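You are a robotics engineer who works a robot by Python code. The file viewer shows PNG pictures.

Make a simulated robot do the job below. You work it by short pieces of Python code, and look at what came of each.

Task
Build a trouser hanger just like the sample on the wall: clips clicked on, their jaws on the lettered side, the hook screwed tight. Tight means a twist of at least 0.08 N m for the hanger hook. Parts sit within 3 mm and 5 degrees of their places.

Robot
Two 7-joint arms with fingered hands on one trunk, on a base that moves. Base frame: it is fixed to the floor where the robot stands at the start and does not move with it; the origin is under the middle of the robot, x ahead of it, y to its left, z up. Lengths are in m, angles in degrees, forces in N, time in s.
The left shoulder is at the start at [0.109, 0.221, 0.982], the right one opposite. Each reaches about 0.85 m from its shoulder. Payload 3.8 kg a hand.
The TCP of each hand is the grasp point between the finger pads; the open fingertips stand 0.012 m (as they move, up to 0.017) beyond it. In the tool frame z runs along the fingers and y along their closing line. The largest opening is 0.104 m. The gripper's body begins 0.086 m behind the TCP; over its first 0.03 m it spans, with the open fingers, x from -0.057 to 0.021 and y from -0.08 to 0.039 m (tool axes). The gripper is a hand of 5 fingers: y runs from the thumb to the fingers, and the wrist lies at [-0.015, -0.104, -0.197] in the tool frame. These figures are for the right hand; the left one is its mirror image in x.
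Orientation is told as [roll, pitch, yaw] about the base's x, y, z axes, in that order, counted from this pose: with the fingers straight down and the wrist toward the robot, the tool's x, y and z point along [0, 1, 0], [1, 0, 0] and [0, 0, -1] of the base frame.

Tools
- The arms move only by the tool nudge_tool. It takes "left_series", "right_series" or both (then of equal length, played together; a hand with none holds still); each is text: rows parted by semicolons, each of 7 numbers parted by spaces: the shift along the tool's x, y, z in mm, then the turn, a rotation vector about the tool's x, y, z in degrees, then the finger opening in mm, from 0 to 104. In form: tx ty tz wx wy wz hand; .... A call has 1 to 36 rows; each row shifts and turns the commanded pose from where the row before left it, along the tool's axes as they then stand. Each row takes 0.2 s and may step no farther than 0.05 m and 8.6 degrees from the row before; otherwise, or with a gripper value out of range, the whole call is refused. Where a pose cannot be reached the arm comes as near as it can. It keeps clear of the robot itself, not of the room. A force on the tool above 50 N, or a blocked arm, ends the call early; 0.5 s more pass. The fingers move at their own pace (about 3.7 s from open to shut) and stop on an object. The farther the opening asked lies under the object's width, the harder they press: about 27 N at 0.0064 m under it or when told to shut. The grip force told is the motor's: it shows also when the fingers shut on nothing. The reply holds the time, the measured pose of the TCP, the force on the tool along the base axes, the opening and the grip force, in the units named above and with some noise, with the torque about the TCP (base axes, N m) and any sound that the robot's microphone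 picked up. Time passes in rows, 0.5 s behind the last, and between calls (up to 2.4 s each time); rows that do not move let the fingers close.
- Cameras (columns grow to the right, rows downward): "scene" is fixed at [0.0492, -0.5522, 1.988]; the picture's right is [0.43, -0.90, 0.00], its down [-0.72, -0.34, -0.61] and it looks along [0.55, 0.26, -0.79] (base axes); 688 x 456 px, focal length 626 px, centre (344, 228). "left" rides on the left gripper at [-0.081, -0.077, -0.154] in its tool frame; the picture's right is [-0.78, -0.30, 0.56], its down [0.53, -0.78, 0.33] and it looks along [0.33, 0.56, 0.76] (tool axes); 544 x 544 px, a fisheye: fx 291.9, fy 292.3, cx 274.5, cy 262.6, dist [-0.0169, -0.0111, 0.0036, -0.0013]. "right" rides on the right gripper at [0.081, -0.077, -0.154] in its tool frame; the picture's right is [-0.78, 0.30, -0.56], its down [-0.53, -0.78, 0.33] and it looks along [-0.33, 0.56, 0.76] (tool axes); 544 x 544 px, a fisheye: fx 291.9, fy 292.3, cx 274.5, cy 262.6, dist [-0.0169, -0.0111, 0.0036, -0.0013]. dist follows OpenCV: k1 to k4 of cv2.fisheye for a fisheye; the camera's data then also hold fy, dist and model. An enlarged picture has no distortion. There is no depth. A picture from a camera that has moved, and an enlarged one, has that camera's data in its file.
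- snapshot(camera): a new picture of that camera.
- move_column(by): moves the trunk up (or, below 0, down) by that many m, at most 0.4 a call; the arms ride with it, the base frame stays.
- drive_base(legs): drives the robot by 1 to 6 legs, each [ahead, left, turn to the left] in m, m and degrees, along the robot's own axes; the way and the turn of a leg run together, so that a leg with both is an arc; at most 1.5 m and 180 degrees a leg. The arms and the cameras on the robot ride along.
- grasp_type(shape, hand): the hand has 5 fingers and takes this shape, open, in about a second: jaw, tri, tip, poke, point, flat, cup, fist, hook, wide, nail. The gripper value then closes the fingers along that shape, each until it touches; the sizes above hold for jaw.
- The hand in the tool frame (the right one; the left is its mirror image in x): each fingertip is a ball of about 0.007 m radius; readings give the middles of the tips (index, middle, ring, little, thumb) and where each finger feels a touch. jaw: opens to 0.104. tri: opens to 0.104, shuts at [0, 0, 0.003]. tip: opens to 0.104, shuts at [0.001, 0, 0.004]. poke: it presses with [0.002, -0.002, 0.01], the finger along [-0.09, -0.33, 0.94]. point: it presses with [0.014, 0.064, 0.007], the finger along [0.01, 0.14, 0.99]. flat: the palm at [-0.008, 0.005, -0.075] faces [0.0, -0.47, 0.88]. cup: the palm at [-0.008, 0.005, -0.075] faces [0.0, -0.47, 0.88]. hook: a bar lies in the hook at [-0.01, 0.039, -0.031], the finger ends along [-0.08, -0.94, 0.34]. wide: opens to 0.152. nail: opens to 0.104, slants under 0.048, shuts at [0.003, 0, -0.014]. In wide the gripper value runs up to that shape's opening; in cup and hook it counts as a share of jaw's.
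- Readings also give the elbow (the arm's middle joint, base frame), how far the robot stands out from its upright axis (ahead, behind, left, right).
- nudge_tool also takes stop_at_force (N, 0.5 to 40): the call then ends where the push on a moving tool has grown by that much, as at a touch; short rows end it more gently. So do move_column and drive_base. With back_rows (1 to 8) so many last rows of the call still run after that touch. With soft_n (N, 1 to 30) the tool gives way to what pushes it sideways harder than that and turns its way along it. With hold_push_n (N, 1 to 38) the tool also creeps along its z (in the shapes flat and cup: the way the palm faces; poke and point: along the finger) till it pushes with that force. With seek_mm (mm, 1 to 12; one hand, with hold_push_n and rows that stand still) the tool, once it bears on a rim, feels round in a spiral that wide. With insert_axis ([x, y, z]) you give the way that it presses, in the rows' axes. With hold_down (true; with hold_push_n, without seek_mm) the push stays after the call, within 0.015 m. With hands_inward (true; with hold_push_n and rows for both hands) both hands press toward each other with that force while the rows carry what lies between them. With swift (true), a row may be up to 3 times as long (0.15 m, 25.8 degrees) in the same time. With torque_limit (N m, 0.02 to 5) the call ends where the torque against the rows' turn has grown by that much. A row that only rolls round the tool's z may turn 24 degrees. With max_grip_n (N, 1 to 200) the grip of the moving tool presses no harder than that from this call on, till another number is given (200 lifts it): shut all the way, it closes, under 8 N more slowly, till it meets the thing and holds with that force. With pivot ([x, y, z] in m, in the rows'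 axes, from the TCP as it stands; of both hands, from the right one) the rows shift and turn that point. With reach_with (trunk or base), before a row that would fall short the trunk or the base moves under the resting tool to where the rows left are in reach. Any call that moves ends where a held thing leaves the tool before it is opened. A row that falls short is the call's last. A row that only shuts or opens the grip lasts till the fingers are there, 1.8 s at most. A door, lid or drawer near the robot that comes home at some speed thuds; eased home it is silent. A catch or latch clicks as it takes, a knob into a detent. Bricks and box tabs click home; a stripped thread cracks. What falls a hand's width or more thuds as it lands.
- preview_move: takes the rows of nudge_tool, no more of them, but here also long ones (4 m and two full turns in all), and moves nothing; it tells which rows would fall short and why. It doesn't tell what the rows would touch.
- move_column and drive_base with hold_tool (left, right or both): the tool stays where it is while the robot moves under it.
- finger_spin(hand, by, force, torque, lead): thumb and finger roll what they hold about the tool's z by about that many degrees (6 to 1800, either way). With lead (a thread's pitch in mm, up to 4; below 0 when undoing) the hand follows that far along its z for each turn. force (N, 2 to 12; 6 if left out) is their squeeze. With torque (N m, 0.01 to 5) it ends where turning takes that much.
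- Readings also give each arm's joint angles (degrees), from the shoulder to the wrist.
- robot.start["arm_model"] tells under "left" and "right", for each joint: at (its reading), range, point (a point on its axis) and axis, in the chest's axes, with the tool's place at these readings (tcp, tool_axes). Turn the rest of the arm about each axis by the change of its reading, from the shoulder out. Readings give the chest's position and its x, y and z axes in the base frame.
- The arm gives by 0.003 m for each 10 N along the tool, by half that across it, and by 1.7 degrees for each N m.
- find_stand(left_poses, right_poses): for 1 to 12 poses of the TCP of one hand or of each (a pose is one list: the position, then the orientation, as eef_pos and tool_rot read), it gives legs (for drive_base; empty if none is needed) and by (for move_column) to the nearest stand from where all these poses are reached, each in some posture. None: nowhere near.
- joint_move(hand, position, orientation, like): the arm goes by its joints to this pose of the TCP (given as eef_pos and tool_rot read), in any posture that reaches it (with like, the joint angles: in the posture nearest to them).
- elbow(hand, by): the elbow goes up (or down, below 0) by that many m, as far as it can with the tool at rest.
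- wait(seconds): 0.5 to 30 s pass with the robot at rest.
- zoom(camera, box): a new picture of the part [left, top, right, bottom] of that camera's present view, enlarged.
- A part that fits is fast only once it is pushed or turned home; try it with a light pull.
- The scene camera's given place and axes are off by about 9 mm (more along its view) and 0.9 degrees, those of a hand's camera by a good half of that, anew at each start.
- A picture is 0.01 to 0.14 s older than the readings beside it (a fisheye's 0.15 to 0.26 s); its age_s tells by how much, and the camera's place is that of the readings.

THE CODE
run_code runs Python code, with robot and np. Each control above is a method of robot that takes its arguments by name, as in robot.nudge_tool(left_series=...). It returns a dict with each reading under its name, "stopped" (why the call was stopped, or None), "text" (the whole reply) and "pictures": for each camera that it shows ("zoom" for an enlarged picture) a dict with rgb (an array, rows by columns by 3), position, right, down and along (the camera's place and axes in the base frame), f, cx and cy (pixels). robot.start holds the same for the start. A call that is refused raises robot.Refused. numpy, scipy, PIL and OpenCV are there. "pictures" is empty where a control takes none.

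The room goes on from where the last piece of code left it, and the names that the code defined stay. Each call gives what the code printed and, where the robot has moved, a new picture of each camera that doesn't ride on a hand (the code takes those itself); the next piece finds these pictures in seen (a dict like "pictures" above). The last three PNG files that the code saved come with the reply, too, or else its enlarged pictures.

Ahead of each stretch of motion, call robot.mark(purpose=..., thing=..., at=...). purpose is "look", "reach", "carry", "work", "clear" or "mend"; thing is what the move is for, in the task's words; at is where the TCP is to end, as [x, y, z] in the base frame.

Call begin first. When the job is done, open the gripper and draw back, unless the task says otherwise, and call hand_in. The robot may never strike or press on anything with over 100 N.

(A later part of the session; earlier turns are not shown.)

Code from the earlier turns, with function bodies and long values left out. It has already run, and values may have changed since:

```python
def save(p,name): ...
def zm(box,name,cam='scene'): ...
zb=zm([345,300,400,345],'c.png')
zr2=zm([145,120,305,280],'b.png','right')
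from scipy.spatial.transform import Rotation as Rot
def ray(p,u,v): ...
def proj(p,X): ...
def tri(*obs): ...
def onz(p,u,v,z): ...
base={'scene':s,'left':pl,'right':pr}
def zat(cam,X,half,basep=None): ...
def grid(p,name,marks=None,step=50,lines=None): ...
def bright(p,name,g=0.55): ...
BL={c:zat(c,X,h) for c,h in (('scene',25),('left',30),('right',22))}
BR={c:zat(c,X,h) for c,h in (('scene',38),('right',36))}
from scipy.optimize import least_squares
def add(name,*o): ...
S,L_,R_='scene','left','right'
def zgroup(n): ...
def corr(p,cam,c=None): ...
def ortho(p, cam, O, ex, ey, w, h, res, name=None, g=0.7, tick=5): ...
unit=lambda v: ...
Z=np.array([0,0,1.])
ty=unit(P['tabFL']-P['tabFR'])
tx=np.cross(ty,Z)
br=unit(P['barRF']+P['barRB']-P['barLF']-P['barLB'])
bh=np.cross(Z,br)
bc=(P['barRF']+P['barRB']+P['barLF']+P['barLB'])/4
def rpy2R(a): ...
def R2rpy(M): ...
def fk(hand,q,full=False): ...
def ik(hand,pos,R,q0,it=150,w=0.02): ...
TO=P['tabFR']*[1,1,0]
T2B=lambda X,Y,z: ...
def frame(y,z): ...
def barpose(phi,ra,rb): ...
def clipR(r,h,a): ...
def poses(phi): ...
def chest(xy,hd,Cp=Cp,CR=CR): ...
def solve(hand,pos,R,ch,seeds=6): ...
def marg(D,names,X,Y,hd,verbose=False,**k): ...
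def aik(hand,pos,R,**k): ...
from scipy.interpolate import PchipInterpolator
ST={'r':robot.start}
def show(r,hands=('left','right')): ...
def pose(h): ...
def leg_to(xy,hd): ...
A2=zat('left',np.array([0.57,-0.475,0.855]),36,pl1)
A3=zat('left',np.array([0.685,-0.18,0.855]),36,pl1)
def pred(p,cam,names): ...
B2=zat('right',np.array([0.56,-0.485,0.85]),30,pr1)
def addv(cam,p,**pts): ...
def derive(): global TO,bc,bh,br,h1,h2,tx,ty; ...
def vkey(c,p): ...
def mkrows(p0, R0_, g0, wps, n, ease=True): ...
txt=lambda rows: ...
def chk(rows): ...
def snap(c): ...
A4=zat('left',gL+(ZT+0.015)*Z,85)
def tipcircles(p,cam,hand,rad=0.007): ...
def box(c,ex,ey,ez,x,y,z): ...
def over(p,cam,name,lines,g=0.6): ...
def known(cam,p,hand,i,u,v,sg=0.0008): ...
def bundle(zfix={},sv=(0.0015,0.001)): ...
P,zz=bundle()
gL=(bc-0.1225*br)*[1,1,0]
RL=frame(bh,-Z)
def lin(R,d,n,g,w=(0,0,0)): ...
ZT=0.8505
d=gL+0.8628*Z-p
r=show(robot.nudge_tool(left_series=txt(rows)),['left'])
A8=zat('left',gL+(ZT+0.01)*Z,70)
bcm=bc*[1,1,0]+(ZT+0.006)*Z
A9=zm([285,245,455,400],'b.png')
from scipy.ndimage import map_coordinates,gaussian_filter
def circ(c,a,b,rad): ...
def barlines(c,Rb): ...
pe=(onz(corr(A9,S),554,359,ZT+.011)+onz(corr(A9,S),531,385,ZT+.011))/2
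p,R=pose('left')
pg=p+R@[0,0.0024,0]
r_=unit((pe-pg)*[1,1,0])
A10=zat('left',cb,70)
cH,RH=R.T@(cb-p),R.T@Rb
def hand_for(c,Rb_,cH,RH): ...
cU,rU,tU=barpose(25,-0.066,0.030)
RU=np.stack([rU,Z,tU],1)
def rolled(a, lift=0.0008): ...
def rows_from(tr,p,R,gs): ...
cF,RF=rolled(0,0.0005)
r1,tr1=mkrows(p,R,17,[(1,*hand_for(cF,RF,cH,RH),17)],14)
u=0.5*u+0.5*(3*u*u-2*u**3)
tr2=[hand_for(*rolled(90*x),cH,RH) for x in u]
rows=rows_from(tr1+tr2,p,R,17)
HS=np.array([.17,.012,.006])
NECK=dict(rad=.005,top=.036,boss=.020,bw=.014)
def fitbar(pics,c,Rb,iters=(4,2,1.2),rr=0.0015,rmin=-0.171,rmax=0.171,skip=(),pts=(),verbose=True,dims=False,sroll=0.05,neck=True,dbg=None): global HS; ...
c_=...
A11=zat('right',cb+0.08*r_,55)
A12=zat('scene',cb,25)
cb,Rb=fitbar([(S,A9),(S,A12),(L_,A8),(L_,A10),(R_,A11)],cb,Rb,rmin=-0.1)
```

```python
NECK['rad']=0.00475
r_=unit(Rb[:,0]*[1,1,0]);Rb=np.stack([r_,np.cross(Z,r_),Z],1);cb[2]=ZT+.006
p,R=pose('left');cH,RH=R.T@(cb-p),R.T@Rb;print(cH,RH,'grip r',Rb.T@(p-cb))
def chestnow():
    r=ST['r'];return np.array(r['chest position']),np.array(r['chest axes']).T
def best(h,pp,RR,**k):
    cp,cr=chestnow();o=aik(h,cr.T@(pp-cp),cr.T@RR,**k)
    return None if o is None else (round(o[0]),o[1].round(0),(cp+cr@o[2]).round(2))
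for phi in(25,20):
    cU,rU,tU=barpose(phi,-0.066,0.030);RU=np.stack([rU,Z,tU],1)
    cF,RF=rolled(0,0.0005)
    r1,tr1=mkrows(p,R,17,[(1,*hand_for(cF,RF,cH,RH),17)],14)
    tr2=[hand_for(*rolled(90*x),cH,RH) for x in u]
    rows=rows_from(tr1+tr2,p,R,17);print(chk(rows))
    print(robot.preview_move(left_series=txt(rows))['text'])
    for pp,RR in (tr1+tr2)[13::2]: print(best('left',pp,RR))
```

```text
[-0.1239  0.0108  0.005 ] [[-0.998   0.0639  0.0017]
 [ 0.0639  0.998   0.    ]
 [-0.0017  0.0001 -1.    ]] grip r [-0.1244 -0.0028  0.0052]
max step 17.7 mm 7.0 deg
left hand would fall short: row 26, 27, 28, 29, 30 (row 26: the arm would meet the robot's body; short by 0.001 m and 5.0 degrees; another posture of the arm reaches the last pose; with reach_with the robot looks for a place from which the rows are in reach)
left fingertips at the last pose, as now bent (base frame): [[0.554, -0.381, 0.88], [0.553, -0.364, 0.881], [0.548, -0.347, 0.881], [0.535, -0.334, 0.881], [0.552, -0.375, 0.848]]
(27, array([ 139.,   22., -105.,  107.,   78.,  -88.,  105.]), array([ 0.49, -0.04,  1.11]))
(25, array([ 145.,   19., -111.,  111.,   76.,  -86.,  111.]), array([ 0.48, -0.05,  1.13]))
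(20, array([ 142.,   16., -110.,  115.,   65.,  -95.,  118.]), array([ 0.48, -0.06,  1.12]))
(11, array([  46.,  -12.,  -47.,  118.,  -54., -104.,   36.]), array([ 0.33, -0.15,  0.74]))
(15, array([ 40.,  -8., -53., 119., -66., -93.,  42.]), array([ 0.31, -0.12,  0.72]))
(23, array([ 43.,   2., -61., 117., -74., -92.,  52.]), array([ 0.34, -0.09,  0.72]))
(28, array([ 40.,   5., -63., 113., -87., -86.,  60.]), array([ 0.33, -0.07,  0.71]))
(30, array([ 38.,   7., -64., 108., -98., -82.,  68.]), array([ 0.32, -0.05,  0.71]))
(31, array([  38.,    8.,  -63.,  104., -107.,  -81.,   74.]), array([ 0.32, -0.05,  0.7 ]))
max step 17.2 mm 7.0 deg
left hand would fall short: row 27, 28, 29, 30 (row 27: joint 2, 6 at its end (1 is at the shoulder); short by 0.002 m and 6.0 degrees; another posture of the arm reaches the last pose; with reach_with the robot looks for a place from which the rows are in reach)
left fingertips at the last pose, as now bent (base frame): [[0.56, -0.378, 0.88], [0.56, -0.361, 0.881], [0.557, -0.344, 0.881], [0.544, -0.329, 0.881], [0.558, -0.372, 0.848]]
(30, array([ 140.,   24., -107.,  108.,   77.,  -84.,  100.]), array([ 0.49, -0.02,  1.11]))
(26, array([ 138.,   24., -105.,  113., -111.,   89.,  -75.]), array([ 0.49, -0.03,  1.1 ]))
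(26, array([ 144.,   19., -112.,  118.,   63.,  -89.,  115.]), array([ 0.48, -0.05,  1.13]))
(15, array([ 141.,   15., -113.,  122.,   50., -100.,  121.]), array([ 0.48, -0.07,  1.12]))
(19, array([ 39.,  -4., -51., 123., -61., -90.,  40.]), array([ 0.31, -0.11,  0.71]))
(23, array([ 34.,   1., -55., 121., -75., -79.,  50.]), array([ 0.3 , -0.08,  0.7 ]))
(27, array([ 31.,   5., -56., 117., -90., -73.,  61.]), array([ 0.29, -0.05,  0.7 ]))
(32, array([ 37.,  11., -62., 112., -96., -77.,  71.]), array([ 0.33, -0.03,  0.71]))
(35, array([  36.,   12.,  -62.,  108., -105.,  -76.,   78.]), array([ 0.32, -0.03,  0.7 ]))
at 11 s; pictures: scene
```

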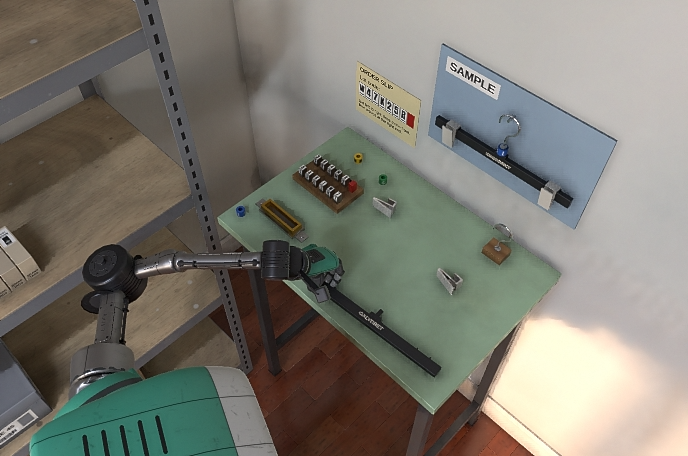

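```python
def psimap(h,tr,ch=None,ps=range(-20,131,10)):
    cp,cr=ch or chestnow()
    print('    ',' '.join('%4d'%a for a in ps))
    for i,(pp,RR) in enumerate(tr):
        o=[aik(h,cr.T@(pp-cp),cr.T@RR,psis=np.radians([a])) for a in ps]
        print('%4d'%i,' '.join('%4d'%(x[0] if x else -99) for x in o))
    return o
cU,rU,tU=barpose(22,-0.070,0.030);RU=np.stack([rU,Z,tU],1)
cF,RF=rolled(0,0.0005)
r1,tr1=mkrows(p,R,17,[(1,*hand_for(cF,RF,cH,RH),17)],14)
tr2=[hand_for(*rolled(90*x),cH,RH) for x in u]
o=psimap('left',(tr1+tr2)[1::2])
cp,cr=chestnow()
for pp,RR in(tr1[0],tr1[-1]):
  for a in range(0,111,15):
    x=aik('left',cr.T@(pp-cp),cr.T@RR,psis=np.radians([a]));print(a,x[1].round(0),(cp+cr@x[2]).round(2))
```

```text
-20  -10    0   10   20   30   40   50   60   70   80   90  100  110  120  130
   0    0    0   -2   -2   -1    0    4    9   14   20   27   29   29   22   16   10
   1   -6    1   -1   -3   -3   -2    0    3    8   14   20   27   28   28   19   10
   2  -14   -5    0   -3   -5   -5   -4   -1    2    6   12   18   25   28   28   17
   3  -22  -13   -4   -2   -5   -7   -7   -6   -3    0    5   10   17   24   30   26
   4  -28  -20  -11   -3   -4   -7   -9   -9   -8   -5    0    4   10   16   23   31
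   5  -34  -24  -16   -8   -3   -7  -10  -11  -10   -8   -5    0    5   11   18   25
   6  -41  -27  -19  -11   -3   -7  -10  -12  -12  -10   -7   -3    2    8   15   22
   7  -55  -39  -21  -11   -4   -1   -6   -8  -10  -10   -8   -5    0    4   10   17
   8  -76  -59  -39  -16   -3    3    1   -2   -5   -7   -8   -7   -4    0    4   10
   9  -98  -80  -57  -32   -6    6   12    6    1   -2   -5   -7   -7   -5   -2    1
  10 -116  -93  -68  -40  -13   11   17   16   10    4   -1   -5   -7   -9   -8   -6
  11 -118  -94  -67  -39  -11   15   22   24   18   11    4   -1   -6  -10  -13  -13
  12 -111  -87  -61  -34   -6   19   26   28   24   16    9    2   -4  -10  -14  -18
  13 -103  -79  -54  -28   -2   23   28   32   27   20   12    5   -2   -8  -14  -19
  14  -97  -74  -49  -24    1   24   29   33   29   21   14    6    0   -7  -14  -19
0 [  61.   -2.   -1.  114.   -4. -117.    0.] [ 0.42 -0.11  0.78]
15 [  62.   11.   -8.  114.   11. -116.   13.] [ 0.44 -0.05  0.78]
30 [  64.   24.  -16.  114.   25. -113.   26.] [0.46 0.   0.81]
45 [  70.   36.  -26.  114.   38. -106.   37.] [0.47 0.05 0.84]
60 [  79.   47.  -39.  114. -131.   98. -135.] [0.48 0.09 0.89]
75 [  95.   56.  -59.  114. -121.   88. -128.] [0.48 0.12 0.95]
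90 [119.  60. -86. 114.  67. -78.  58.] [0.47 0.14 1.01]
105 [ 144.   57. -115.  114.   75.  -67.   62.] [0.45 0.13 1.07]
0 [  50.  -42.  -16.  108.  -56. -107.   11.] [ 0.28 -0.26  0.81]
15 [  55.  -30.  -21.  108.  -44. -116.   19.] [ 0.32 -0.23  0.79]
30 [  60.  -19.  -27.  108.  -29. -123.   30.] [ 0.37 -0.19  0.79]
45 [  67.   -8.  -34.  108.  168.  127. -137.] [ 0.42 -0.16  0.8 ]
60 [  75.    3.  -41.  108.    7. -127.   57.] [ 0.46 -0.12  0.83]
75 [  84.   11.  -50.  108.   24. -124.   71.] [ 0.49 -0.09  0.87]
90 [  95.   19.  -61.  108. -140.  118.  -98.] [ 0.51 -0.06  0.92]
105 [ 107.   23.  -74.  108. -127.  110.  -89.] [ 0.52 -0.04  0.97]
at 11 s; pictures: none, as the robot has not moved
```

```python
cp,cr=chestnow()
print('lift .1');psimap('left',(tr1+tr2)[1::2],(cp+0.1*Z,cr))
def blend(sl,a,lift):
    # sl: share of the slide ; a roll
    e=np.array([0,-.012,-.006]);g=np.array([-0.1244,-.012,-.006])
    G=(cb+Rb@g)*(1-sl)+(cU+RU@g)*sl
    Rf=Rot.from_rotvec(Rot.from_matrix(RF@Rb.T).as_rotvec()*sl).as_matrix()@Rb
    Rr=Rf@Rot.from_euler('x',a,degrees=True).as_matrix()
    return G+lift*Z-Rr@g,Rr
keys=[(0,0),(0.05,10),(0.12,20),(0.25,30),(0.45,35),(0.7,42),(0.9,55),(1,70),(1,90)]
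trb=[hand_for(*blend(s_,a,0.003),cH,RH) for s_,a in keys]
print('early roll');psimap('left',trb)
print(robot.preview_move(left_series=txt(rows_from(trb,p,R,17)))['text'])
print([((pp+RR@[0,-0.014,0]-TO)@tx).round(3) for pp,RR in trb],[((blend(s_,a,0)[0]-TO)@tx).round(3) for s_,a in keys])
```

```text
lift .1
      -20  -10    0   10   20   30   40   50   60   70   80   90  100  110  120  130
   0    1   10   11   11   12   14   17   20   25   27   27   27   27   25   16    9
   1   -3    5   11   10   10   11   13   16   20   24   27   27   27   27   19    8
   2   -9    0    8    9    8    8    9   11   14   18   23   27   27   27   27   17
   3  -16   -6    2    9    7    5    5    6    8   12   16   21   26   28   28   25
   4  -31  -14   -2    5    6    4    2    2    4    6   10   14   20   26   30   30
   5  -41  -24   -6    1    6    3    1    0    1    3    6   10   15   21   27   32
   6  -47  -31  -11    0    6    2    0    0    0    0    3    7   12   18   24   30
   7  -63  -45  -25   -2    6    7    4    1    0    0    2    4    8   13   19   25
   8  -83  -64  -41  -16    7   14   11    6    3    1    1    1    3    7   11   16
   9 -102  -80  -54  -28    0   17   20   14    9    4    1    0    0    0    2    5
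  10 -109  -84  -58  -31   -4   20   26   21   15    9    3    0   -3   -5   -5   -4
  11 -104  -80  -55  -29   -3   22   28   27   20   13    6    0   -4   -8  -11  -12
  12  -97  -74  -50  -25    0   22   29   30   23   15    8    1   -4   -9  -14  -17
  13  -89  -68  -45  -21    1   23   29   30   23   16    9    2   -3   -9  -15  -19
  14  -82  -62  -41  -19    2   24   28   29   22   16    9    3   -3   -9  -15  -20
early roll
      -20  -10    0   10   20   30   40   50   60   70   80   90  100  110  120  130
   0    0   -1   -2   -1    0    3    7   12   18   24   30   30   30   22   16    9
   1    0    7    5    5    6    8   11   15   20   21   21   21   21   21   19   12
   2   -4    5   13   13   13   13   13   13   13   13   13   13   13   13   13   13
   3  -20    0    8    8    8    8    8    8    8    8    8    8    8    8    8    8
   4  -58  -37  -12    8    8    8    8    8    8    8    8    8    8    8    8    8
   5  -96  -72  -46  -17   11   12   12   12   12   10    6    4    3    3    4    6
   6 -116  -90  -63  -34   -5   18   19   19   18   11    5    0   -4   -7   -9   -9
   7 -112  -88  -62  -35   -7   18   25   27   23   16    8    1   -4  -10  -14  -17
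   8  -97  -74  -49  -24    1   24   29   33   29   21   14    6    0   -7  -14  -19
every row is in reach
left fingertips at the last pose, as now bent (base frame): [[0.559, -0.379, 0.883], [0.558, -0.362, 0.884], [0.555, -0.345, 0.884], [0.542, -0.331, 0.884], [0.557, -0.373, 0.85]]
[np.float64(0.022), np.float64(0.018), np.float64(0.014), np.float64(0.007), np.float64(-0.002), np.float64(-0.013), np.float64(-0.022), np.float64(-0.026), np.float64(-0.026)] [np.float64(0.049), np.float64(0.047), np.float64(0.045), np.float64(0.043), np.float64(0.041), np.float64(0.038), np.float64(0.034), np.float64(0.03), np.float64(0.026)]
at 11 s; pictures: scene
```

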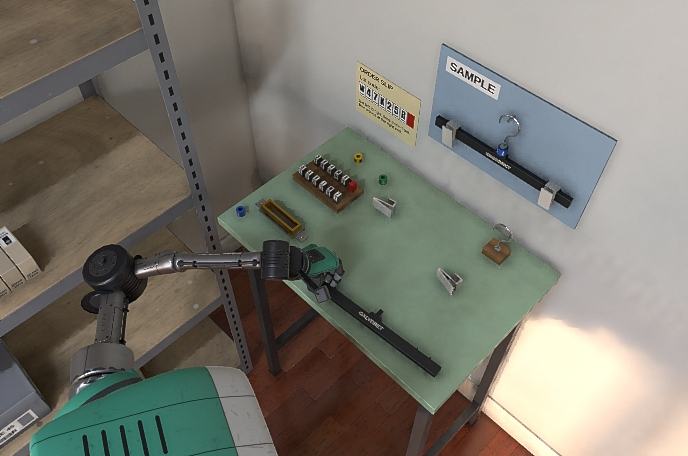

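```python
ks=np.array(keys,float);par=np.r_[0,np.cumsum(np.hypot(np.diff(ks[:,0])*70,np.diff(ks[:,1])))];par/=par[-1]
fk_=PchipInterpolator(par,ks);uu=np.arange(1,25)/24;uu=0.6*uu+0.4*(3*uu**2-2*uu**3)
trb=[hand_for(*blend(*fk_(x),np.interp(x,[0,0.15,0.6,1],[0,0.003,0.003,0.0012])),cH,RH) for x in uu]
rows=rows_from(trb,p,R,17);print(chk(rows));print(robot.preview_move(left_series=txt(rows))['text']);print(fk_(uu)[12])
robot.mark(purpose='carry',thing='hanger bar',at=trb[-1][0].round(4).tolist())
def poserr(h,pp,RR):
    a,b=pose(h);print('err mm',((a-pp)*1000).round(1),'deg',Rot.from_matrix(b@RR.T).as_rotvec(degrees=True).round(2))
r=show(robot.nudge_tool(left_series=txt(rows[:13])),['left']);print(r['left_fingertips'],r['left_elbow']);poserr('left',*trb[12])
def bar_pred(h='left'):
    a,b=pose(h);return a+b@cH,b@RH
pl4=snap('left');over(pl4,L_,'a.png',barlines(*bar_pred()))
print(robot.preview_move(left_series=txt(rows[13:]))['text'])
```

```text
max step 16.7 mm 5.1 deg
every row is in reach
left fingertips at the last pose, as now bent (base frame): [[0.559, -0.379, 0.881], [0.558, -0.362, 0.882], [0.555, -0.345, 0.882], [0.542, -0.331, 0.881], [0.557, -0.373, 0.848]]
[ 0.6949 41.7955]
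stopped: None clock 14.2 {'left_touch': [[-0.0056, 0.0145, 0.0028], [0.0107, 0.0142, 0.0025], [0.0264, 0.013, 0.0004], None, [-0.0011, -0.0094, 0.0008]], "left joints allow a turn about the tool's z of": [280.0, 0.0]}
left [0.5965, -0.3224, 0.8685] [2.7, -41.6, -7.2] F [-0.2, -0.5, -0.7] M [0.01, -0.03, 0.01] gap 0.0232 g 27.1 q [99.5, 34.2, -87.2, 131.8, 1.6, -112.2, 88.8]
[[-0.0069, 0.0194, 0.0033], [0.0104, 0.0191, 0.0026], [0.0272, 0.0177, -0.0005], [0.0428, 0.0163, -0.0115], [-0.0013, -0.0132, 0.001]] [0.5124, 0.0175, 0.9334]
err mm [-0.8 -1.3  0.5] deg [-0.48  0.16  0.3 ]
every row is in reach
left fingertips at the last pose, as now bent (base frame): [[0.559, -0.379, 0.881], [0.558, -0.362, 0.882], [0.555, -0.346, 0.882], [0.542, -0.331, 0.881], [0.557, -0.372, 0.848]]
at 14 s; pictures: scene, a.png
```

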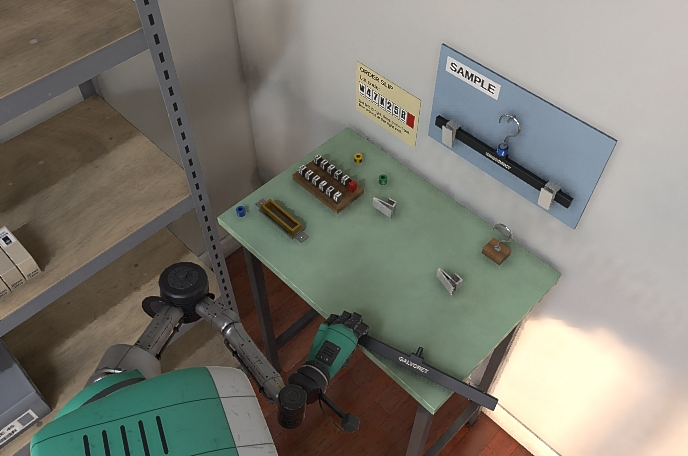

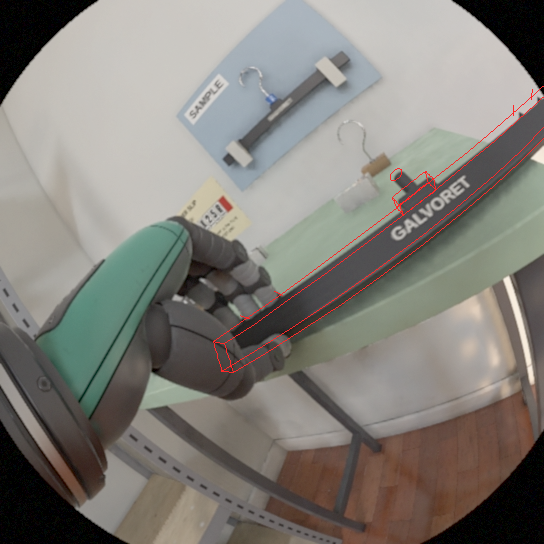

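```python
r=show(robot.nudge_tool(left_series=txt(rows[13:])),['left']);print(r['left_fingertips'],r['left_elbow']);poserr('left',*trb[-1])
CMD={'left':trb[-1]}
pl5=snap('left');pr5=snap('right')
c_,R_b=bar_pred()
V=[(S,zat('scene',c_+0.03*rU,55)),(S,zat('scene',c_,22)),(L_,zat('left',c_,70)),(L_,zat('left',c_-0.08*rU,60)),(R_,zat('right',c_+0.03*rU,70)),(R_,zat('right',c_,25))]
cb,Rb=fitbar(V,c_,R_b,rmin=-0.1,iters=(5,3,1.5))
print(cb,Rot.from_matrix(RU.T@Rb).as_rotvec(degrees=True))
over(V[2][1],L_,'a.png',barlines(cb,Rb));over(V[4][1],R_,'b.png',barlines(cb,Rb));bright(zat('left',c_-0.125*rU,55),'c.png')
```

```text
stopped: None clock 16.8 {'left_touch': [[-0.0066, 0.015, 0.0029], [0.0105, 0.014, 0.0032], [0.0281, 0.0127, 0.0001], None, [-0.0008, -0.0106, 0.0006]], "left joints allow a turn about the tool's z of": [250.0, -80.0]}
left [0.555, -0.3723, 0.8617] [88.0, -86.6, -85.5] F [0.1, -0.1, 0.0] M [-0.08, 0.0, -0.02] gap 0.0232 g 26.7 q [61.9, 17.7, -85.0, 106.6, -85.6, -101.0, 74.3]
[[-0.0069, 0.0194, 0.0033], [0.0104, 0.0191, 0.0026], [0.0272, 0.0177, -0.0005], [0.0428, 0.0163, -0.0115], [-0.0013, -0.0132, 0.001]] [0.4275, -0.0382, 0.7636]
err mm [-0.2 -0.7  0.8] deg [-0.27  0.11  0.04]
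n [(138, 0.14), (56, 0.09), (12, 1.37), (27, 0.46), (139, 0.2), (63, 0.07)] neck 45 0.04 moved [ 0.1 -4.6 -2.6] [-0.26  0.78 -1.78]
[ 0.5681 -0.4963  0.8605] [-0.3837  0.8188 -1.5114]
at 17 s; pictures: scene, a.png, b.png, c.png
```

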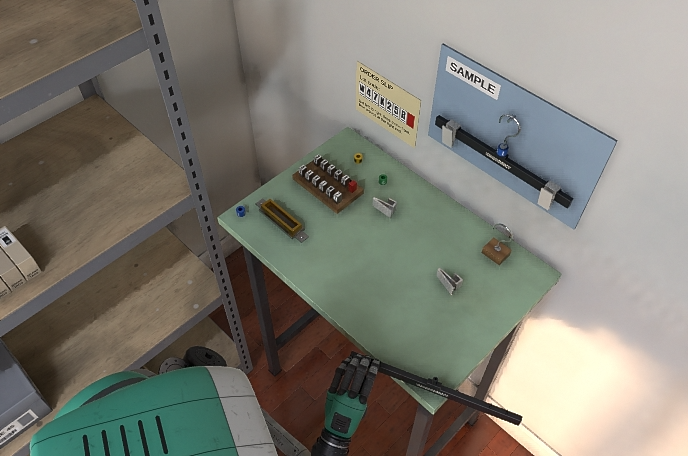

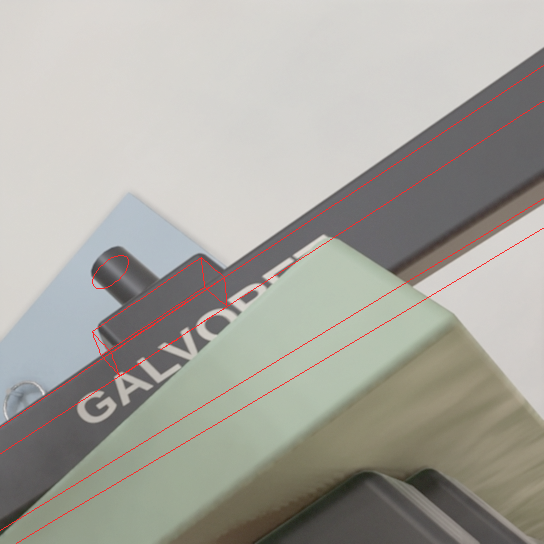

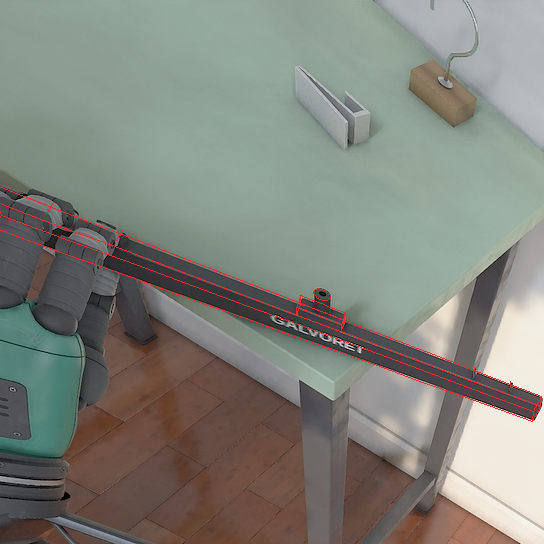

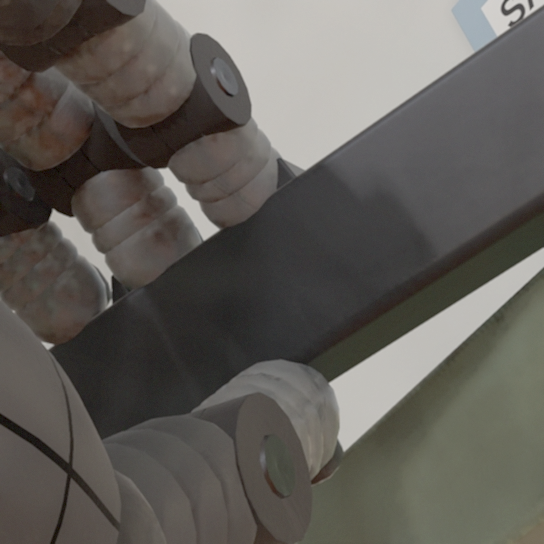

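```python
V2=V+[(L_,zat('left',cb+0.12*rU,50))]
cb,Rb=fitbar(V2,cb+0.0025*Z+0.001*tU,Rb@Rot.from_euler('z',0.6,degrees=True).as_matrix(),rmin=-0.1,iters=(4,3,1.5))
print(cb,Rot.from_matrix(RU.T@Rb).as_rotvec(degrees=True))
p,R=pose('left');print('touch in bar',[(Rb.T@(p+R@np.array(t)-cb)*1000).round(1) for t in ST['r']['left_touch'] if t])
over(V[2][1],L_,'a.png',barlines(cb,Rb));over(V2[-1][1],L_,'b.png',barlines(cb,Rb));pred(V[2][1],L_,['tabFR','tabFRb'])
# clip frame: columns r,h,t ; origin = where the bar's middle line lies when the clip is home
def clipframe(k):
    jaw=unit(P[k+'_jtop_t']+P[k+'_jtop_b']-P[k+'_jtip_t']-P[k+'_jtip_b']);h=Rot.from_euler('z',10.7,degrees=True).apply(jaw);t=np.cross(-Z,h)
    return P[k+'_rear_t']-0.013*Z-0.0156*h+0.0092*t,np.stack([-Z,h,t],1)
CP={}
for k in('c1','c2'):
    o,Rc=clipframe(k)
    for n in P:
        if n.startswith(k): CP.setdefault(n[3:],[]).append(Rc.T@(P[n]-o)*1000)
for n in CP: print(n,np.round(CP[n],1).tolist())
def clipgrasp(o,Rc,a,gr=-0.0025,gh=0.0036,gt=0.0053):
    Rt=clipR(Rc[:,0],Rc[:,1],a);return o+Rc@[gr,gh,gt]-Rt@[0,0.001,0.0035],Rt
o2,Rc2=clipframe('c2')
for a in(30,38):
    pk,Rk=clipgrasp(o2,Rc2,a);pp,Rp=clipgrasp(cb+0.125*Rb[:,0],Rb,a)
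    print(a,best('right',pk,Rk),best('right',pp,Rp),'camera in bar',Rb.T@(pp+Rp@[0.086,-0.085,-0.165]-cb))
    rw=rows_from([(pk+0.06*Z,Rk),(pk,Rk),(pk+0.08*Z,Rk),(pp+0.08*Z,Rp),(pp,Rp)],*pose('right'),45)
    print(robot.preview_move(right_series=txt(rw))['text'])
```

```text
n [(122, 0.34), (53, 0.15), (41, 0.2), (28, 0.16), (140, 0.45), (64, 0.25), (50, 0.1)] neck 47 0.16 moved [ 1.1 -0.9 -0. ] [ 1.57 -0.61  0.44]
[ 0.5671 -0.4975  0.8621] [ 1.1841  0.1971 -0.4837]
touch in bar [array([-118.2,   13.3,    3.3]), array([-135.3,   13.2,    3. ]), array([-153. ,   12.8,    6.1]), array([-125.3,  -11.9,    6.2])]
tabFR [307. 239.]; tabFRb [433. 324.]; 
front_t [[-13.0, 15.2, 9.0], [-13.0, 15.6, 9.1]]
jtip_b [[12.7, -38.0, 12.5], [12.7, -37.7, 12.5]]
jtip_t [[-13.0, -38.3, 11.5], [-13.0, -38.0, 12.1]]
jtop_b [[12.7, 17.5, 22.3], [12.7, 17.6, 22.9]]
jtop_t [[-13.0, 17.5, 22.8], [-13.0, 17.6, 22.6]]
lip_t [[-13.0, -8.0, -9.2], [-13.0, -8.0, -9.2]]
rear_t [[-13.0, 15.6, -9.2], [-13.0, 15.6, -9.2]]
30 (34, array([115.,  11., -88.,  46.,  84., -49.,  53.]), array([ 0.34, -0.57,  1.  ])) (25, array([ 131.,   42., -112.,  117.,   34.,  -90.,   36.]), array([ 0.23, -0.69,  1.05])) camera in bar [-0.0664  0.0134  0.0913]
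right hand would fall short: row 1, 2, 3, 4 (row 1: joint 2 at its end (1 is at the shoulder); short by 0.129 m and 6.0 degrees; another posture of the arm reaches the last pose; with reach_with the robot looks for a place from which the rows are in reach)
right fingertips at the last pose, as now bent (base frame): [[0.624, -0.613, 0.859], [0.625, -0.623, 0.874], [0.556, -0.583, 0.916], [0.555, -0.583, 0.929], [0.506, -0.622, 0.864]]
38 (38, array([114.,  15., -90.,  51.,  90., -42.,  55.]), array([ 0.33, -0.59,  1.  ])) (28, array([ 135.,   44., -114.,  116.,   42.,  -83.,   38.]), array([ 0.21, -0.69,  1.07])) camera in bar [-0.0632  0.0396  0.0913]
right hand would fall short: row 1, 2, 3, 4 (row 1: joint 2 at its end (1 is at the shoulder); short by 0.106 m and 6.0 degrees; another posture of the arm reaches the last pose; with reach_with the robot looks for a place from which the rows are in reach)
right fingertips at the last pose, as now bent (base frame): [[0.624, -0.612, 0.86], [0.625, -0.624, 0.873], [0.557, -0.59, 0.921], [0.555, -0.592, 0.934], [0.506, -0.622, 0.865]]
at 17 s; pictures: scene, a.png, b.png
```

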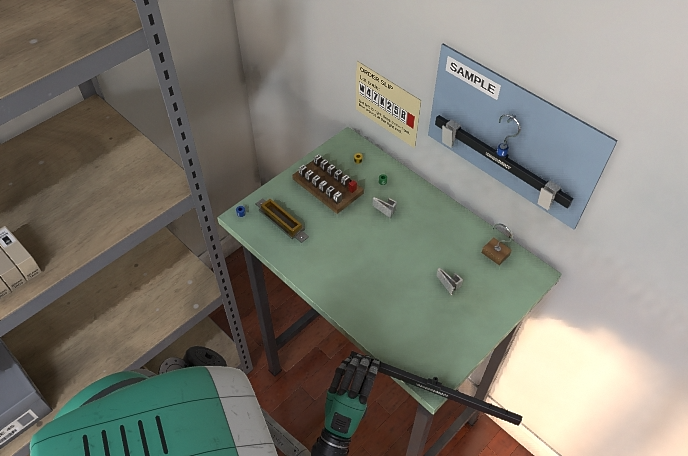

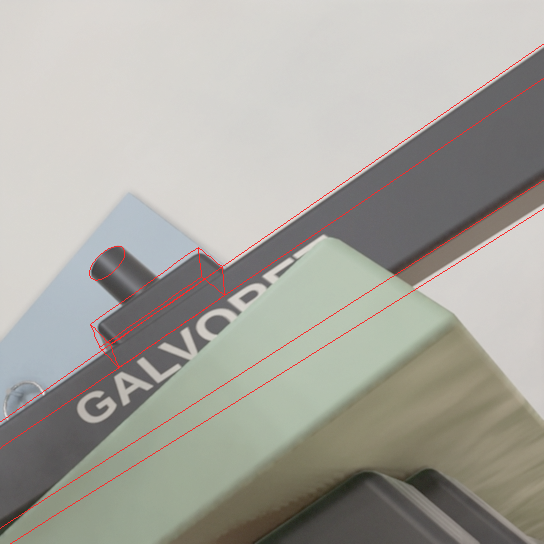

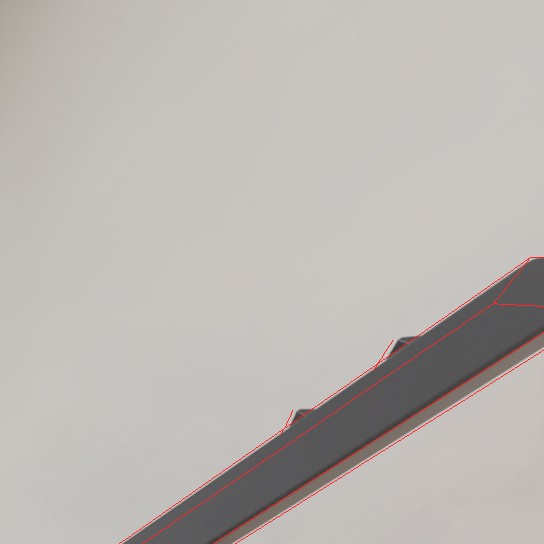

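```python
A13=zat('left',(P['samp_flange']+P['hooktip'])/2,55);save(A13,'a.png');pred(A13,L_,['samp_flange','hooktip'])
A14=zat('left',(P['tabFR']+P['tabFRb'])/2,36);save(A14,'b.png');pred(A14,L_,['tabFR','tabFRb'])
def tablelines(): return box(TO,tx,ty,Z,(0,.43),(0,.66),(zz['under'],ZT))
over(V[2][1],L_,'c.png',box(TO,tx,ty,Z,(0,.1),(0,.15),(ZT-.025,ZT)))
```

```text
samp_flange [130. 228.]; hooktip [372. 396.]; 
tabFR [116. 294.]; tabFRb [303. 421.];
at 17 s; pictures: a.png, b.png, c.png
```

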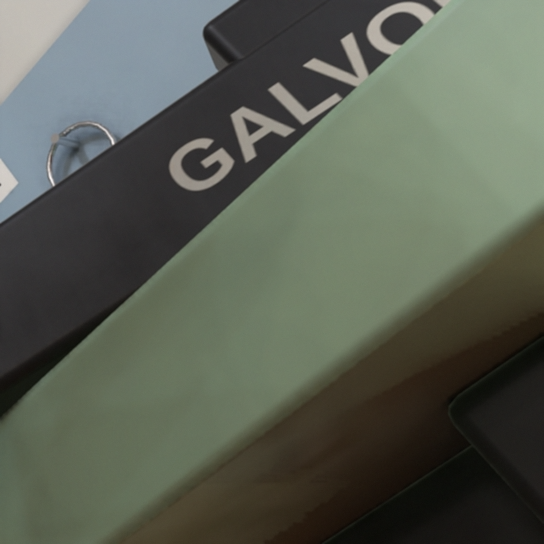

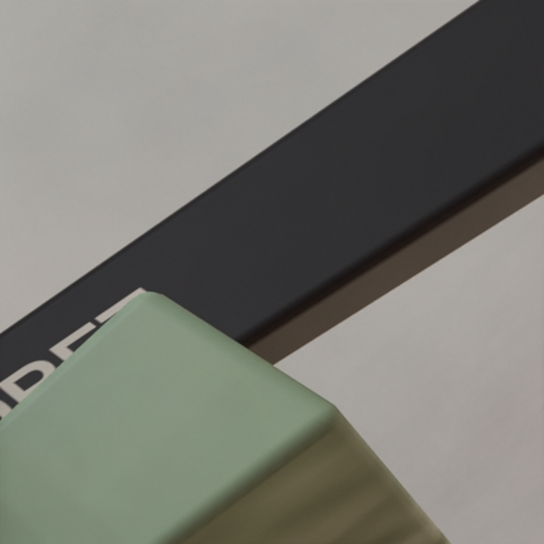

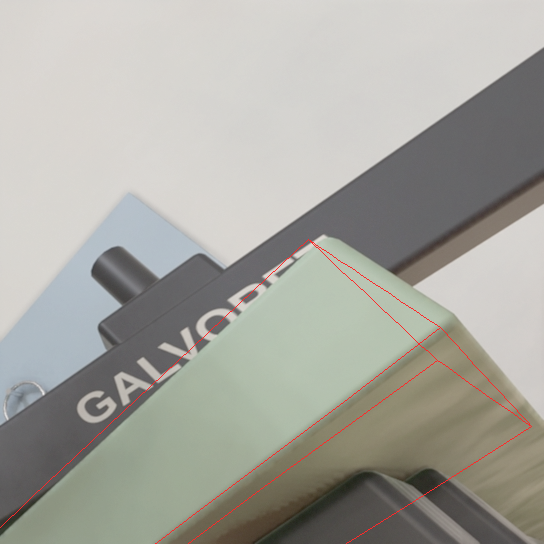

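```python
addv(L_,A14,tabFR=(152,288),tabFRb=(334,405))
ZF={'tab':(0.8505,0.0005)}
P,zz=bundle(ZF);derive()
cb,Rb=fitbar(V2,cb,Rb,rmin=-0.1,iters=(3,2,1.5));print(cb,Rot.from_matrix(RU.T@Rb).as_rotvec(degrees=True))
p,R=pose('left');print('touch in bar',[(Rb.T@(p+R@np.array(t)-cb)*1000).round(1) for t in ST['r']['left_touch'] if t])
p,R=CMD['left'];d=-0.0045*tU-0.001*Z
robot.mark(purpose='reach',thing='hanger bar',at=(p+d).round(4).tolist())
rows=np.vstack([lin(R,[0,0,0],1,32),lin(R,d,2,32),lin(R,[0,0,0],1,32),lin(R,[0,0,0],2,17)])
r=show(robot.nudge_tool(left_series=txt(rows)),['left']);print(r['left_fingertips']);CMD['left']=(p+d,R);poserr('left',*CMD['left'])
def barviews(c_,rs=(-0.08,0,0.12),cams=(S,L_,R_),size=0.05):
    V=[]
    for cam in cams:
        if cam!=S: snap(cam)
        for x in rs:
            X=c_+x*rU;b=base[cam];uv=proj(b,X)[0];dist=np.linalg.norm(X-b['position'])
            if cam!=S and (np.hypot(*(uv-272))>320 or uv.min()<5 or uv.max()>540): continue
            V.append((cam,zat(cam,X,min(75,size*b['f']/dist))))
    return V
V=barviews(cb)
cb,Rb=fitbar(V,cb,Rb,rmin=-0.1,iters=(4,2,1.5));print(cb,Rot.from_matrix(RU.T@Rb).as_rotvec(degrees=True))
p,R=pose('left');print('touch in bar',[(Rb.T@(p+R@np.array(t)-cb)*1000).round(1) for t in ST['r']['left_touch'] if t])
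over(V[4][1],V[4][0],'a.png',barlines(cb,Rb));over(V[-1][1],V[-1][0],'b.png',barlines(cb,Rb))
```

```text
rms px 0.6053491909788244 known [0.8 1.  0.9 0.7 0.7 1.1 1.  0.8 0.3 0.4]
scene [0.05 0.09 0.02] [-0.9 -8.8 -4.2]
left [ 0.68  0.04 -0.47] [ 4.6 -4.4  3.9]
right [-0.15 -0.39  0.19] [ 1.9  4.  -2.1]
sd xy [0.6263 0.5407] sd z 0.4477699613253997
{'bar': 0.8609, 'blk': 0.8699, 'clip': 0.8759, 'flange': 0.8721, 'goldA': 0.872, 'hooktip': 0.922, 'ring': 0.8664, 'samp_flange': 1.0902, 'tab': 0.8502, 'under': 0.8273}
len 0.3396931610331415 blk 0.04974572144625798 bc [ 0.6383 -0.3266  0.8609] TO [ 0.532  -0.5136  0.    ] -19.6 -19.25 -97.71 -115.31 jaw -108.3 -125.92
c1_rear_t [ 0.955  -0.2627  0.8759]
c2_rear_t [ 0.8154 -0.4703  0.8759]
blue [0.7862 0.0623 0.8664]
flange [ 0.93   -0.5123  0.8721]
n [(123, 0.17), (62, 0.19), (42, 0.17), (28, 0.17), (107, 0.87), (64, 0.72), (50, 0.12)] neck 59 0.12 moved [-0.   0.4 -0.2] [-0.78  0.11  0.13]
[ 0.5673 -0.4974  0.8625] [ 0.4002  0.3083 -0.3557]
touch in bar [array([-118.1,   13.1,    3.5]), array([-135.3,   13. ,    3.1]), array([-152.9,   12.7,    6.2]), array([-125.3,  -12.1,    6. ])]
stopped: None clock 20.2 {'left_mean force': [-0.09, -0.02, 0.12], 'left_touch': [[-0.0055, 0.0129, 0.0038], [0.0106, 0.0124, 0.0038], [0.0269, 0.0113, 0.0004], None, [-0.0005, -0.0107, 0.0011]], 'right_mean force': [0.13, 0.15, 0.0], "left joints allow a turn about the tool's z of": [250.0, -80.0]}
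left [0.5608, -0.3722, 0.8613] [87.4, -86.3, -84.9] F [0.2, 0.4, -0.1] M [0.05, -0.02, -0.01] gap 0.0199 g 13.8 q [59.0, 17.7, -82.0, 106.4, -87.4, -98.0, 74.6]
[[-0.0057, 0.0181, 0.0035], [0.0109, 0.0181, 0.003], [0.0279, 0.0164, 0.0003], [0.0438, 0.0149, -0.0119], [0.0006, -0.0158, 0.003]]
err mm [ 1.1 -0.8  1.4] deg [0.02 0.18 0.04]
n [(44, 0.19), (72, 0.24), (71, 0.2), (25, 0.18), (47, 0.2), (55, 0.1), (39, 0.62), (65, 0.46), (69, 0.25)] neck 42 0.37 moved [-0.6 -0.5  0.9] [ 0.24 -2.61  0.53]
[ 0.5664 -0.4968  0.862 ] [ 0.629  -2.3042  0.1691]
touch in bar [array([-118.4,   12.2,    1.2]), array([-134.5,   12.8,    1.9]), array([-150.7,   12.8,    6. ]), array([-124.9,  -11. ,    4.5])]
at 20 s; pictures: scene, a.png, b.png
```

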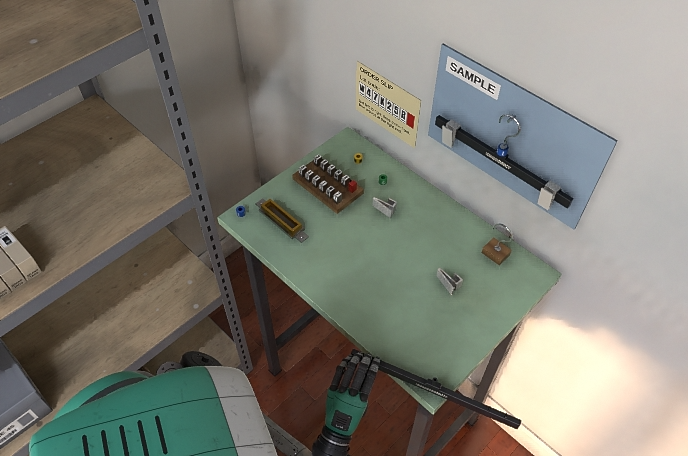

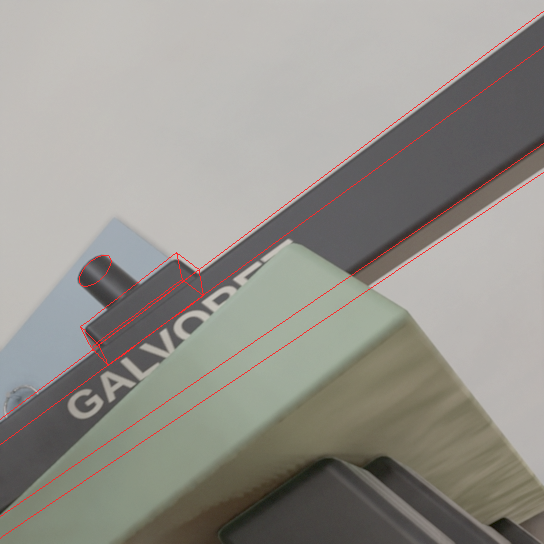

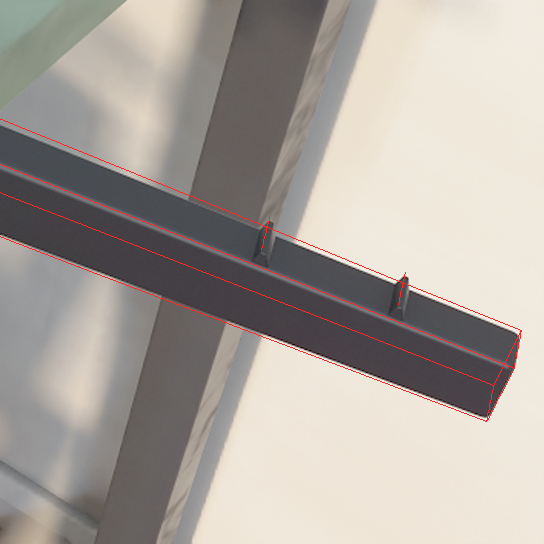

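```python
A_TILT=35
o2,Rc2=clipframe('c2')
pk,Rk=clipgrasp(o2,Rc2,A_TILT);pp,Rp=clipgrasp(cb+0.125*Rb[:,0],Rb,A_TILT)
pre=pk-0.075*Rk[:,2]+0.01*Z
b=best('right',pre,Rk);print(b,R2rpy(Rk),pre)
cp,cr=chestnow();q0=np.array(ST['r']['right_joint angles'])
B2T=lambda X:np.array([(X-TO)@tx,(X-TO)@ty,X[2]])
for s_ in np.linspace(0,1,11):
    pos,Rt,pts,ax=fk('right',q0+(b[1]-q0)*s_,True);print(B2T(cp+cr@pos).round(3),B2T(cp+cr@pts[3]).round(2),R2rpy(cr@Rt).round(0))
rw,trr=mkrows(pk,Rk,30,[(0.25,pk+0.07*Z,Rk,30),(0.8,pp+0.09*Z,Rp,30),(1,pp,Rp,30)],12)
_=psimap('right',trr)
```

```text
(38, array([109.,  15., -60.,  50.,  70., -61.,  48.]), array([ 0.33, -0.59,  0.99])) [ 35.     0.   -25.22] [ 0.7873 -0.4936  0.9397]
[-0.203 -0.261  1.141] [-0.54 -0.33  1.12] [  0.   0. -20.]
[-0.162 -0.297  1.13 ] [-0.51 -0.36  1.07] [ 12.  -5. -24.]
[-0.112 -0.321  1.107] [-0.48 -0.38  1.04] [ 23.  -6. -28.]
[-0.055 -0.327  1.078] [-0.43 -0.38  1.  ] [ 33.  -5. -31.]
[ 0.007 -0.312  1.045] [-0.38 -0.37  0.98] [ 40.  -3. -32.]
[ 0.069 -0.276  1.014] [-0.33 -0.35  0.96] [ 45.  -0. -32.]
[ 0.125 -0.219  0.988] [-0.29 -0.33  0.95] [ 47.   3. -32.]
[ 0.172 -0.147  0.967] [-0.24 -0.29  0.95] [ 47.   4. -30.]
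[ 0.206 -0.065  0.954] [-0.21 -0.24  0.96] [ 45.   4. -29.]
[0.227 0.022 0.948] [-0.18 -0.19  0.97] [ 41.   3. -27.]
[0.235 0.107 0.948] [-0.17 -0.14  0.99] [ 36.  -1. -25.]
      -20  -10    0   10   20   30   40   50   60   70   80   90  100  110  120  130
   0    0    3    7   11   15   19   23   27   30   32   34   35   35   35   34   28
   1    0    2    7   11   15   19   23   26   29   31   33   34   34   34   34   29
   2    0    3    6   10   14   18   22   25   28   30   32   32   32   32   32   30
   3    0    2    6   10   14   18   22   25   28   30   32   32   32   32   32   30
   4   -4    0    5    9   14   19   24   28   32   35   37   39   40   40   37   31
   5  -11   -5    0    7   13   14   15   17   20   23   27   32   37   40   33   27
   6  -18  -10   -3    4    9    7    5    6    7    9   12   17   21   27   33   24
   7  -20  -11   -3    5   11    7    5    3    3    4    6    9   13   18   24   22
   8  -19  -11   -2    6   13    9    6    4    3    3    5    8   11   16   21   21
   9  -18   -9    0    7   15   11    8    5    4    5    6    9   13   17   22   22
  10  -15   -6    1   10   18   14   11    9    8    8    9   11   15   19   24   24
  11  -13   -5    3   12   20   17   14   12   10   10   11   13   16   20   25   23
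at 20 s; pictures: none, as the robot has not moved
```

```python
robot.mark(purpose='reach',thing='first clip',at=pk.round(4).tolist())
r=show(robot.joint_move(hand='right',position=pre.round(4).tolist(),orientation=R2rpy(Rk).round(2).tolist(),like=[112,16,-80,52,82,-50,52]))
CMD['right']=(pre,Rk);poserr('right',pre,Rk);print(r['chest position'],r['right_fingertips'])
def cliplines(o,Rc):
    prof=[[(15.6,-9.2),(-8,-9.2),(-8,-8),(-5,-6.4),(11.6,-6.4),(11.6,6.4),(-34,6.4),(-38,7.6),(-38,9.1),(15.6,9.1),(15.6,-9.2)],[(-38,9.2),(-38,12.2),(17.5,22.7),(17.8,19.8),(-38,9.2)]]
    L=[]
    for pf in prof:
        for r_ in(-13,13): L.append([o+Rc@np.array([r_,h,t])/1000 for h,t in pf])
    for h,t in[(15.6,-9.2),(-8,-9.2),(15.6,9.1),(-38,12.2),(17.5,22.7)]: L.append([o+Rc@np.array([r_,h,t])/1000 for r_ in(-13,13)])
    return L
pr6=snap('right');save(pr6,'a.png');B6=zat('right',o2-0.012*Rc2[:,1],62);over(B6,R_,'b.png',cliplines(o2,Rc2)+tipcircles(B6,R_,'right'),g=0.9);save(B6,'c.png');pred(B6,R_,P)
```

```text
stopped: None clock 24.5 {'left_touch': [[-0.0072, 0.0133, 0.0039], [0.0108, 0.0119, 0.0043], [0.027, 0.0114, 0.0018], None, [0.0002, -0.0111, 0.0026]]}
left [0.5609, -0.3722, 0.8612] [87.2, -86.5, -84.7] F [0.7, 1.0, 0.7] M [0.06, -0.01, 0.01] gap 0.0201 g 13.5 q [59.1, 17.7, -81.9, 106.6, -87.4, -98.0, 74.4]
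right [0.787, -0.494, 0.9393] [34.9, 0.0, -25.2] F [-0.5, 0.1, 0.4] M [0.02, 0.05, -0.03] gap 0.1019 g 0.1 q [114.2, 17.5, -72.9, 50.1, 81.0, -56.9, 49.0]
err mm [-0.3 -0.4 -0.4] deg [-0.09  0.04  0.02]
[0.1167, -0.2241, 0.9937] [[0.0083, 0.058, 0.0035], [-0.0088, 0.0593, 0.0038], [-0.0247, -0.0072, -0.0558], [-0.0359, -0.0082, -0.0621], [0.0001, -0.0598, 0.0016]]
c2_front_t [390. 269.]; c2_jtip_b [197. 259.]; c2_jtip_t [168. 214.]; c2_jtop_b [388. 367.]; c2_jtop_t [375. 329.]; c2_lip_t [326. 169.]; c2_rear_t [420. 197.];
at 25 s; pictures: scene, a.png, b.png, c.png
```

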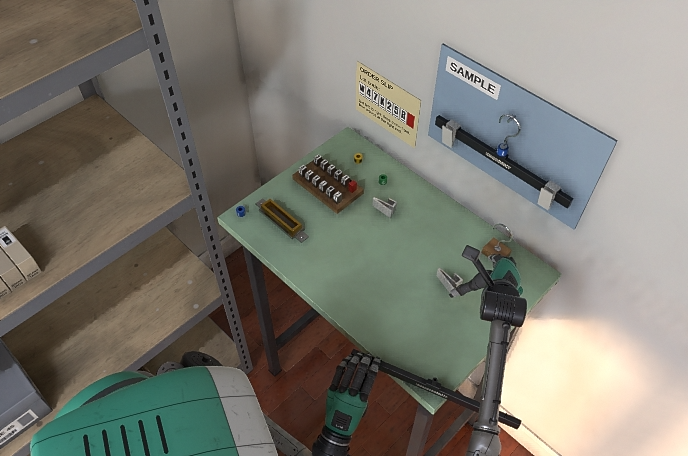

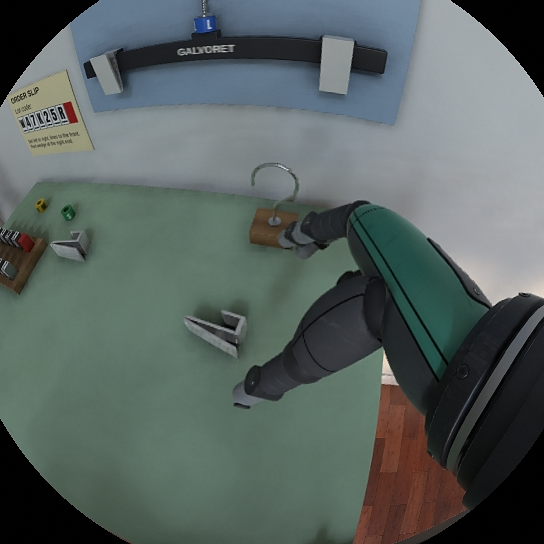

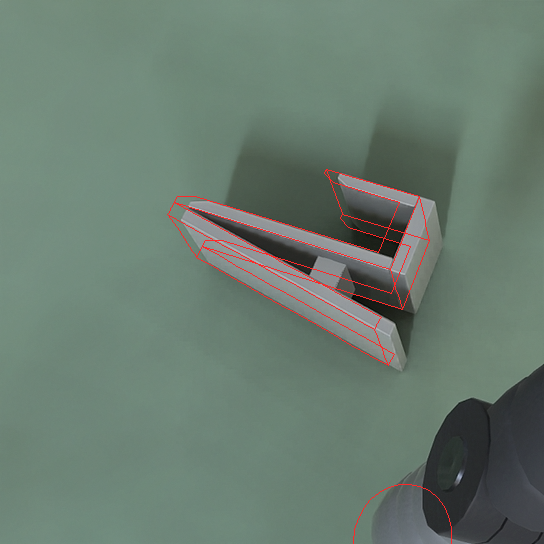

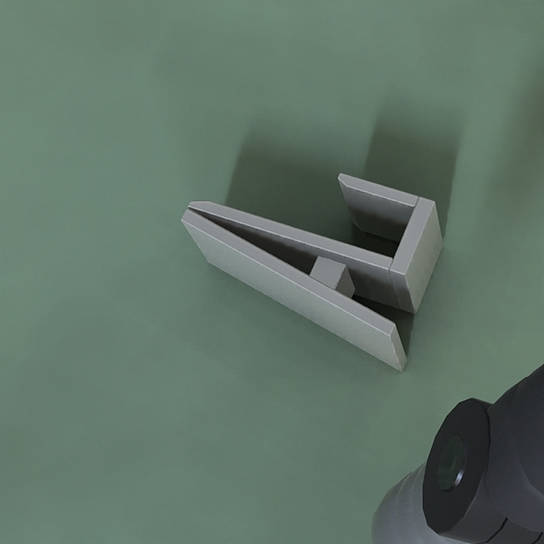

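```python
def mount(pic,h):
    p,R=pose(h);return (R.T@(pic['position']-p)*1000).round(1),(R.T@np.stack([pic['right'],pic['down'],pic['along']],1)).round(4).tolist()
print(mount(B6,'right'));print(mount(pr6,'right'));print(mount(snap('left'),'left'))
print([ (k,B6[k]) for k in('f','cx','cy')])
p,R=pose('right')
B7=zat('right',p+R@[0,0.058,0],40);over(B7,R_,'a.png',tipcircles(B7,R_,'right'))
B8=zat('right',p+R@[0,-0.058,0],40);over(B8,R_,'b.png',tipcircles(B8,R_,'right'))
B9=zat('right',P['flange']+0.02*Z,50);save(B9,'c.png');pred(B9,R_,P)
for b in(B7,B8): print(proj(corr(b,R_),p+np.array(r['right_fingertips'])@R.T).round(0).tolist())
```

```text
(array([  80.8,  -76.7, -156.4]), [[-0.7776, -0.5349, -0.3307], [0.297, -0.7759, 0.5567], [-0.5544, 0.3346, 0.7621]])
(array([  80.8,  -76.7, -156.4]), [[-0.7776, -0.5349, -0.3307], [0.297, -0.7759, 0.5567], [-0.5544, 0.3346, 0.7621]])
(array([ -79.6,  -76.8, -154.6]), [[-0.7763, 0.5352, 0.333], [-0.2962, -0.776, 0.5569], [0.5565, 0.3337, 0.7609]])
[('f', 1106.6), ('cx', 545.6), ('cy', -9.3)]
blkBL [190. 260.]; blkBR [403. 293.]; blkFL [144. 388.]; blkFLb [152. 445.]; blkFR [372. 424.]; blkFRb [369. 480.]; flange [276. 331.]; hooktip [162. 135.]; 
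[[187.0, 205.0], [300.0, 278.0], [711.0, 754.0], [872.0, 819.0], [-126.0, 1310.0]]
[[505.0, -618.0], [590.0, -564.0], [897.0, -208.0], [1017.0, -160.0], [272.0, 207.0]]
at 25 s; pictures: a.png, b.png, c.png
```

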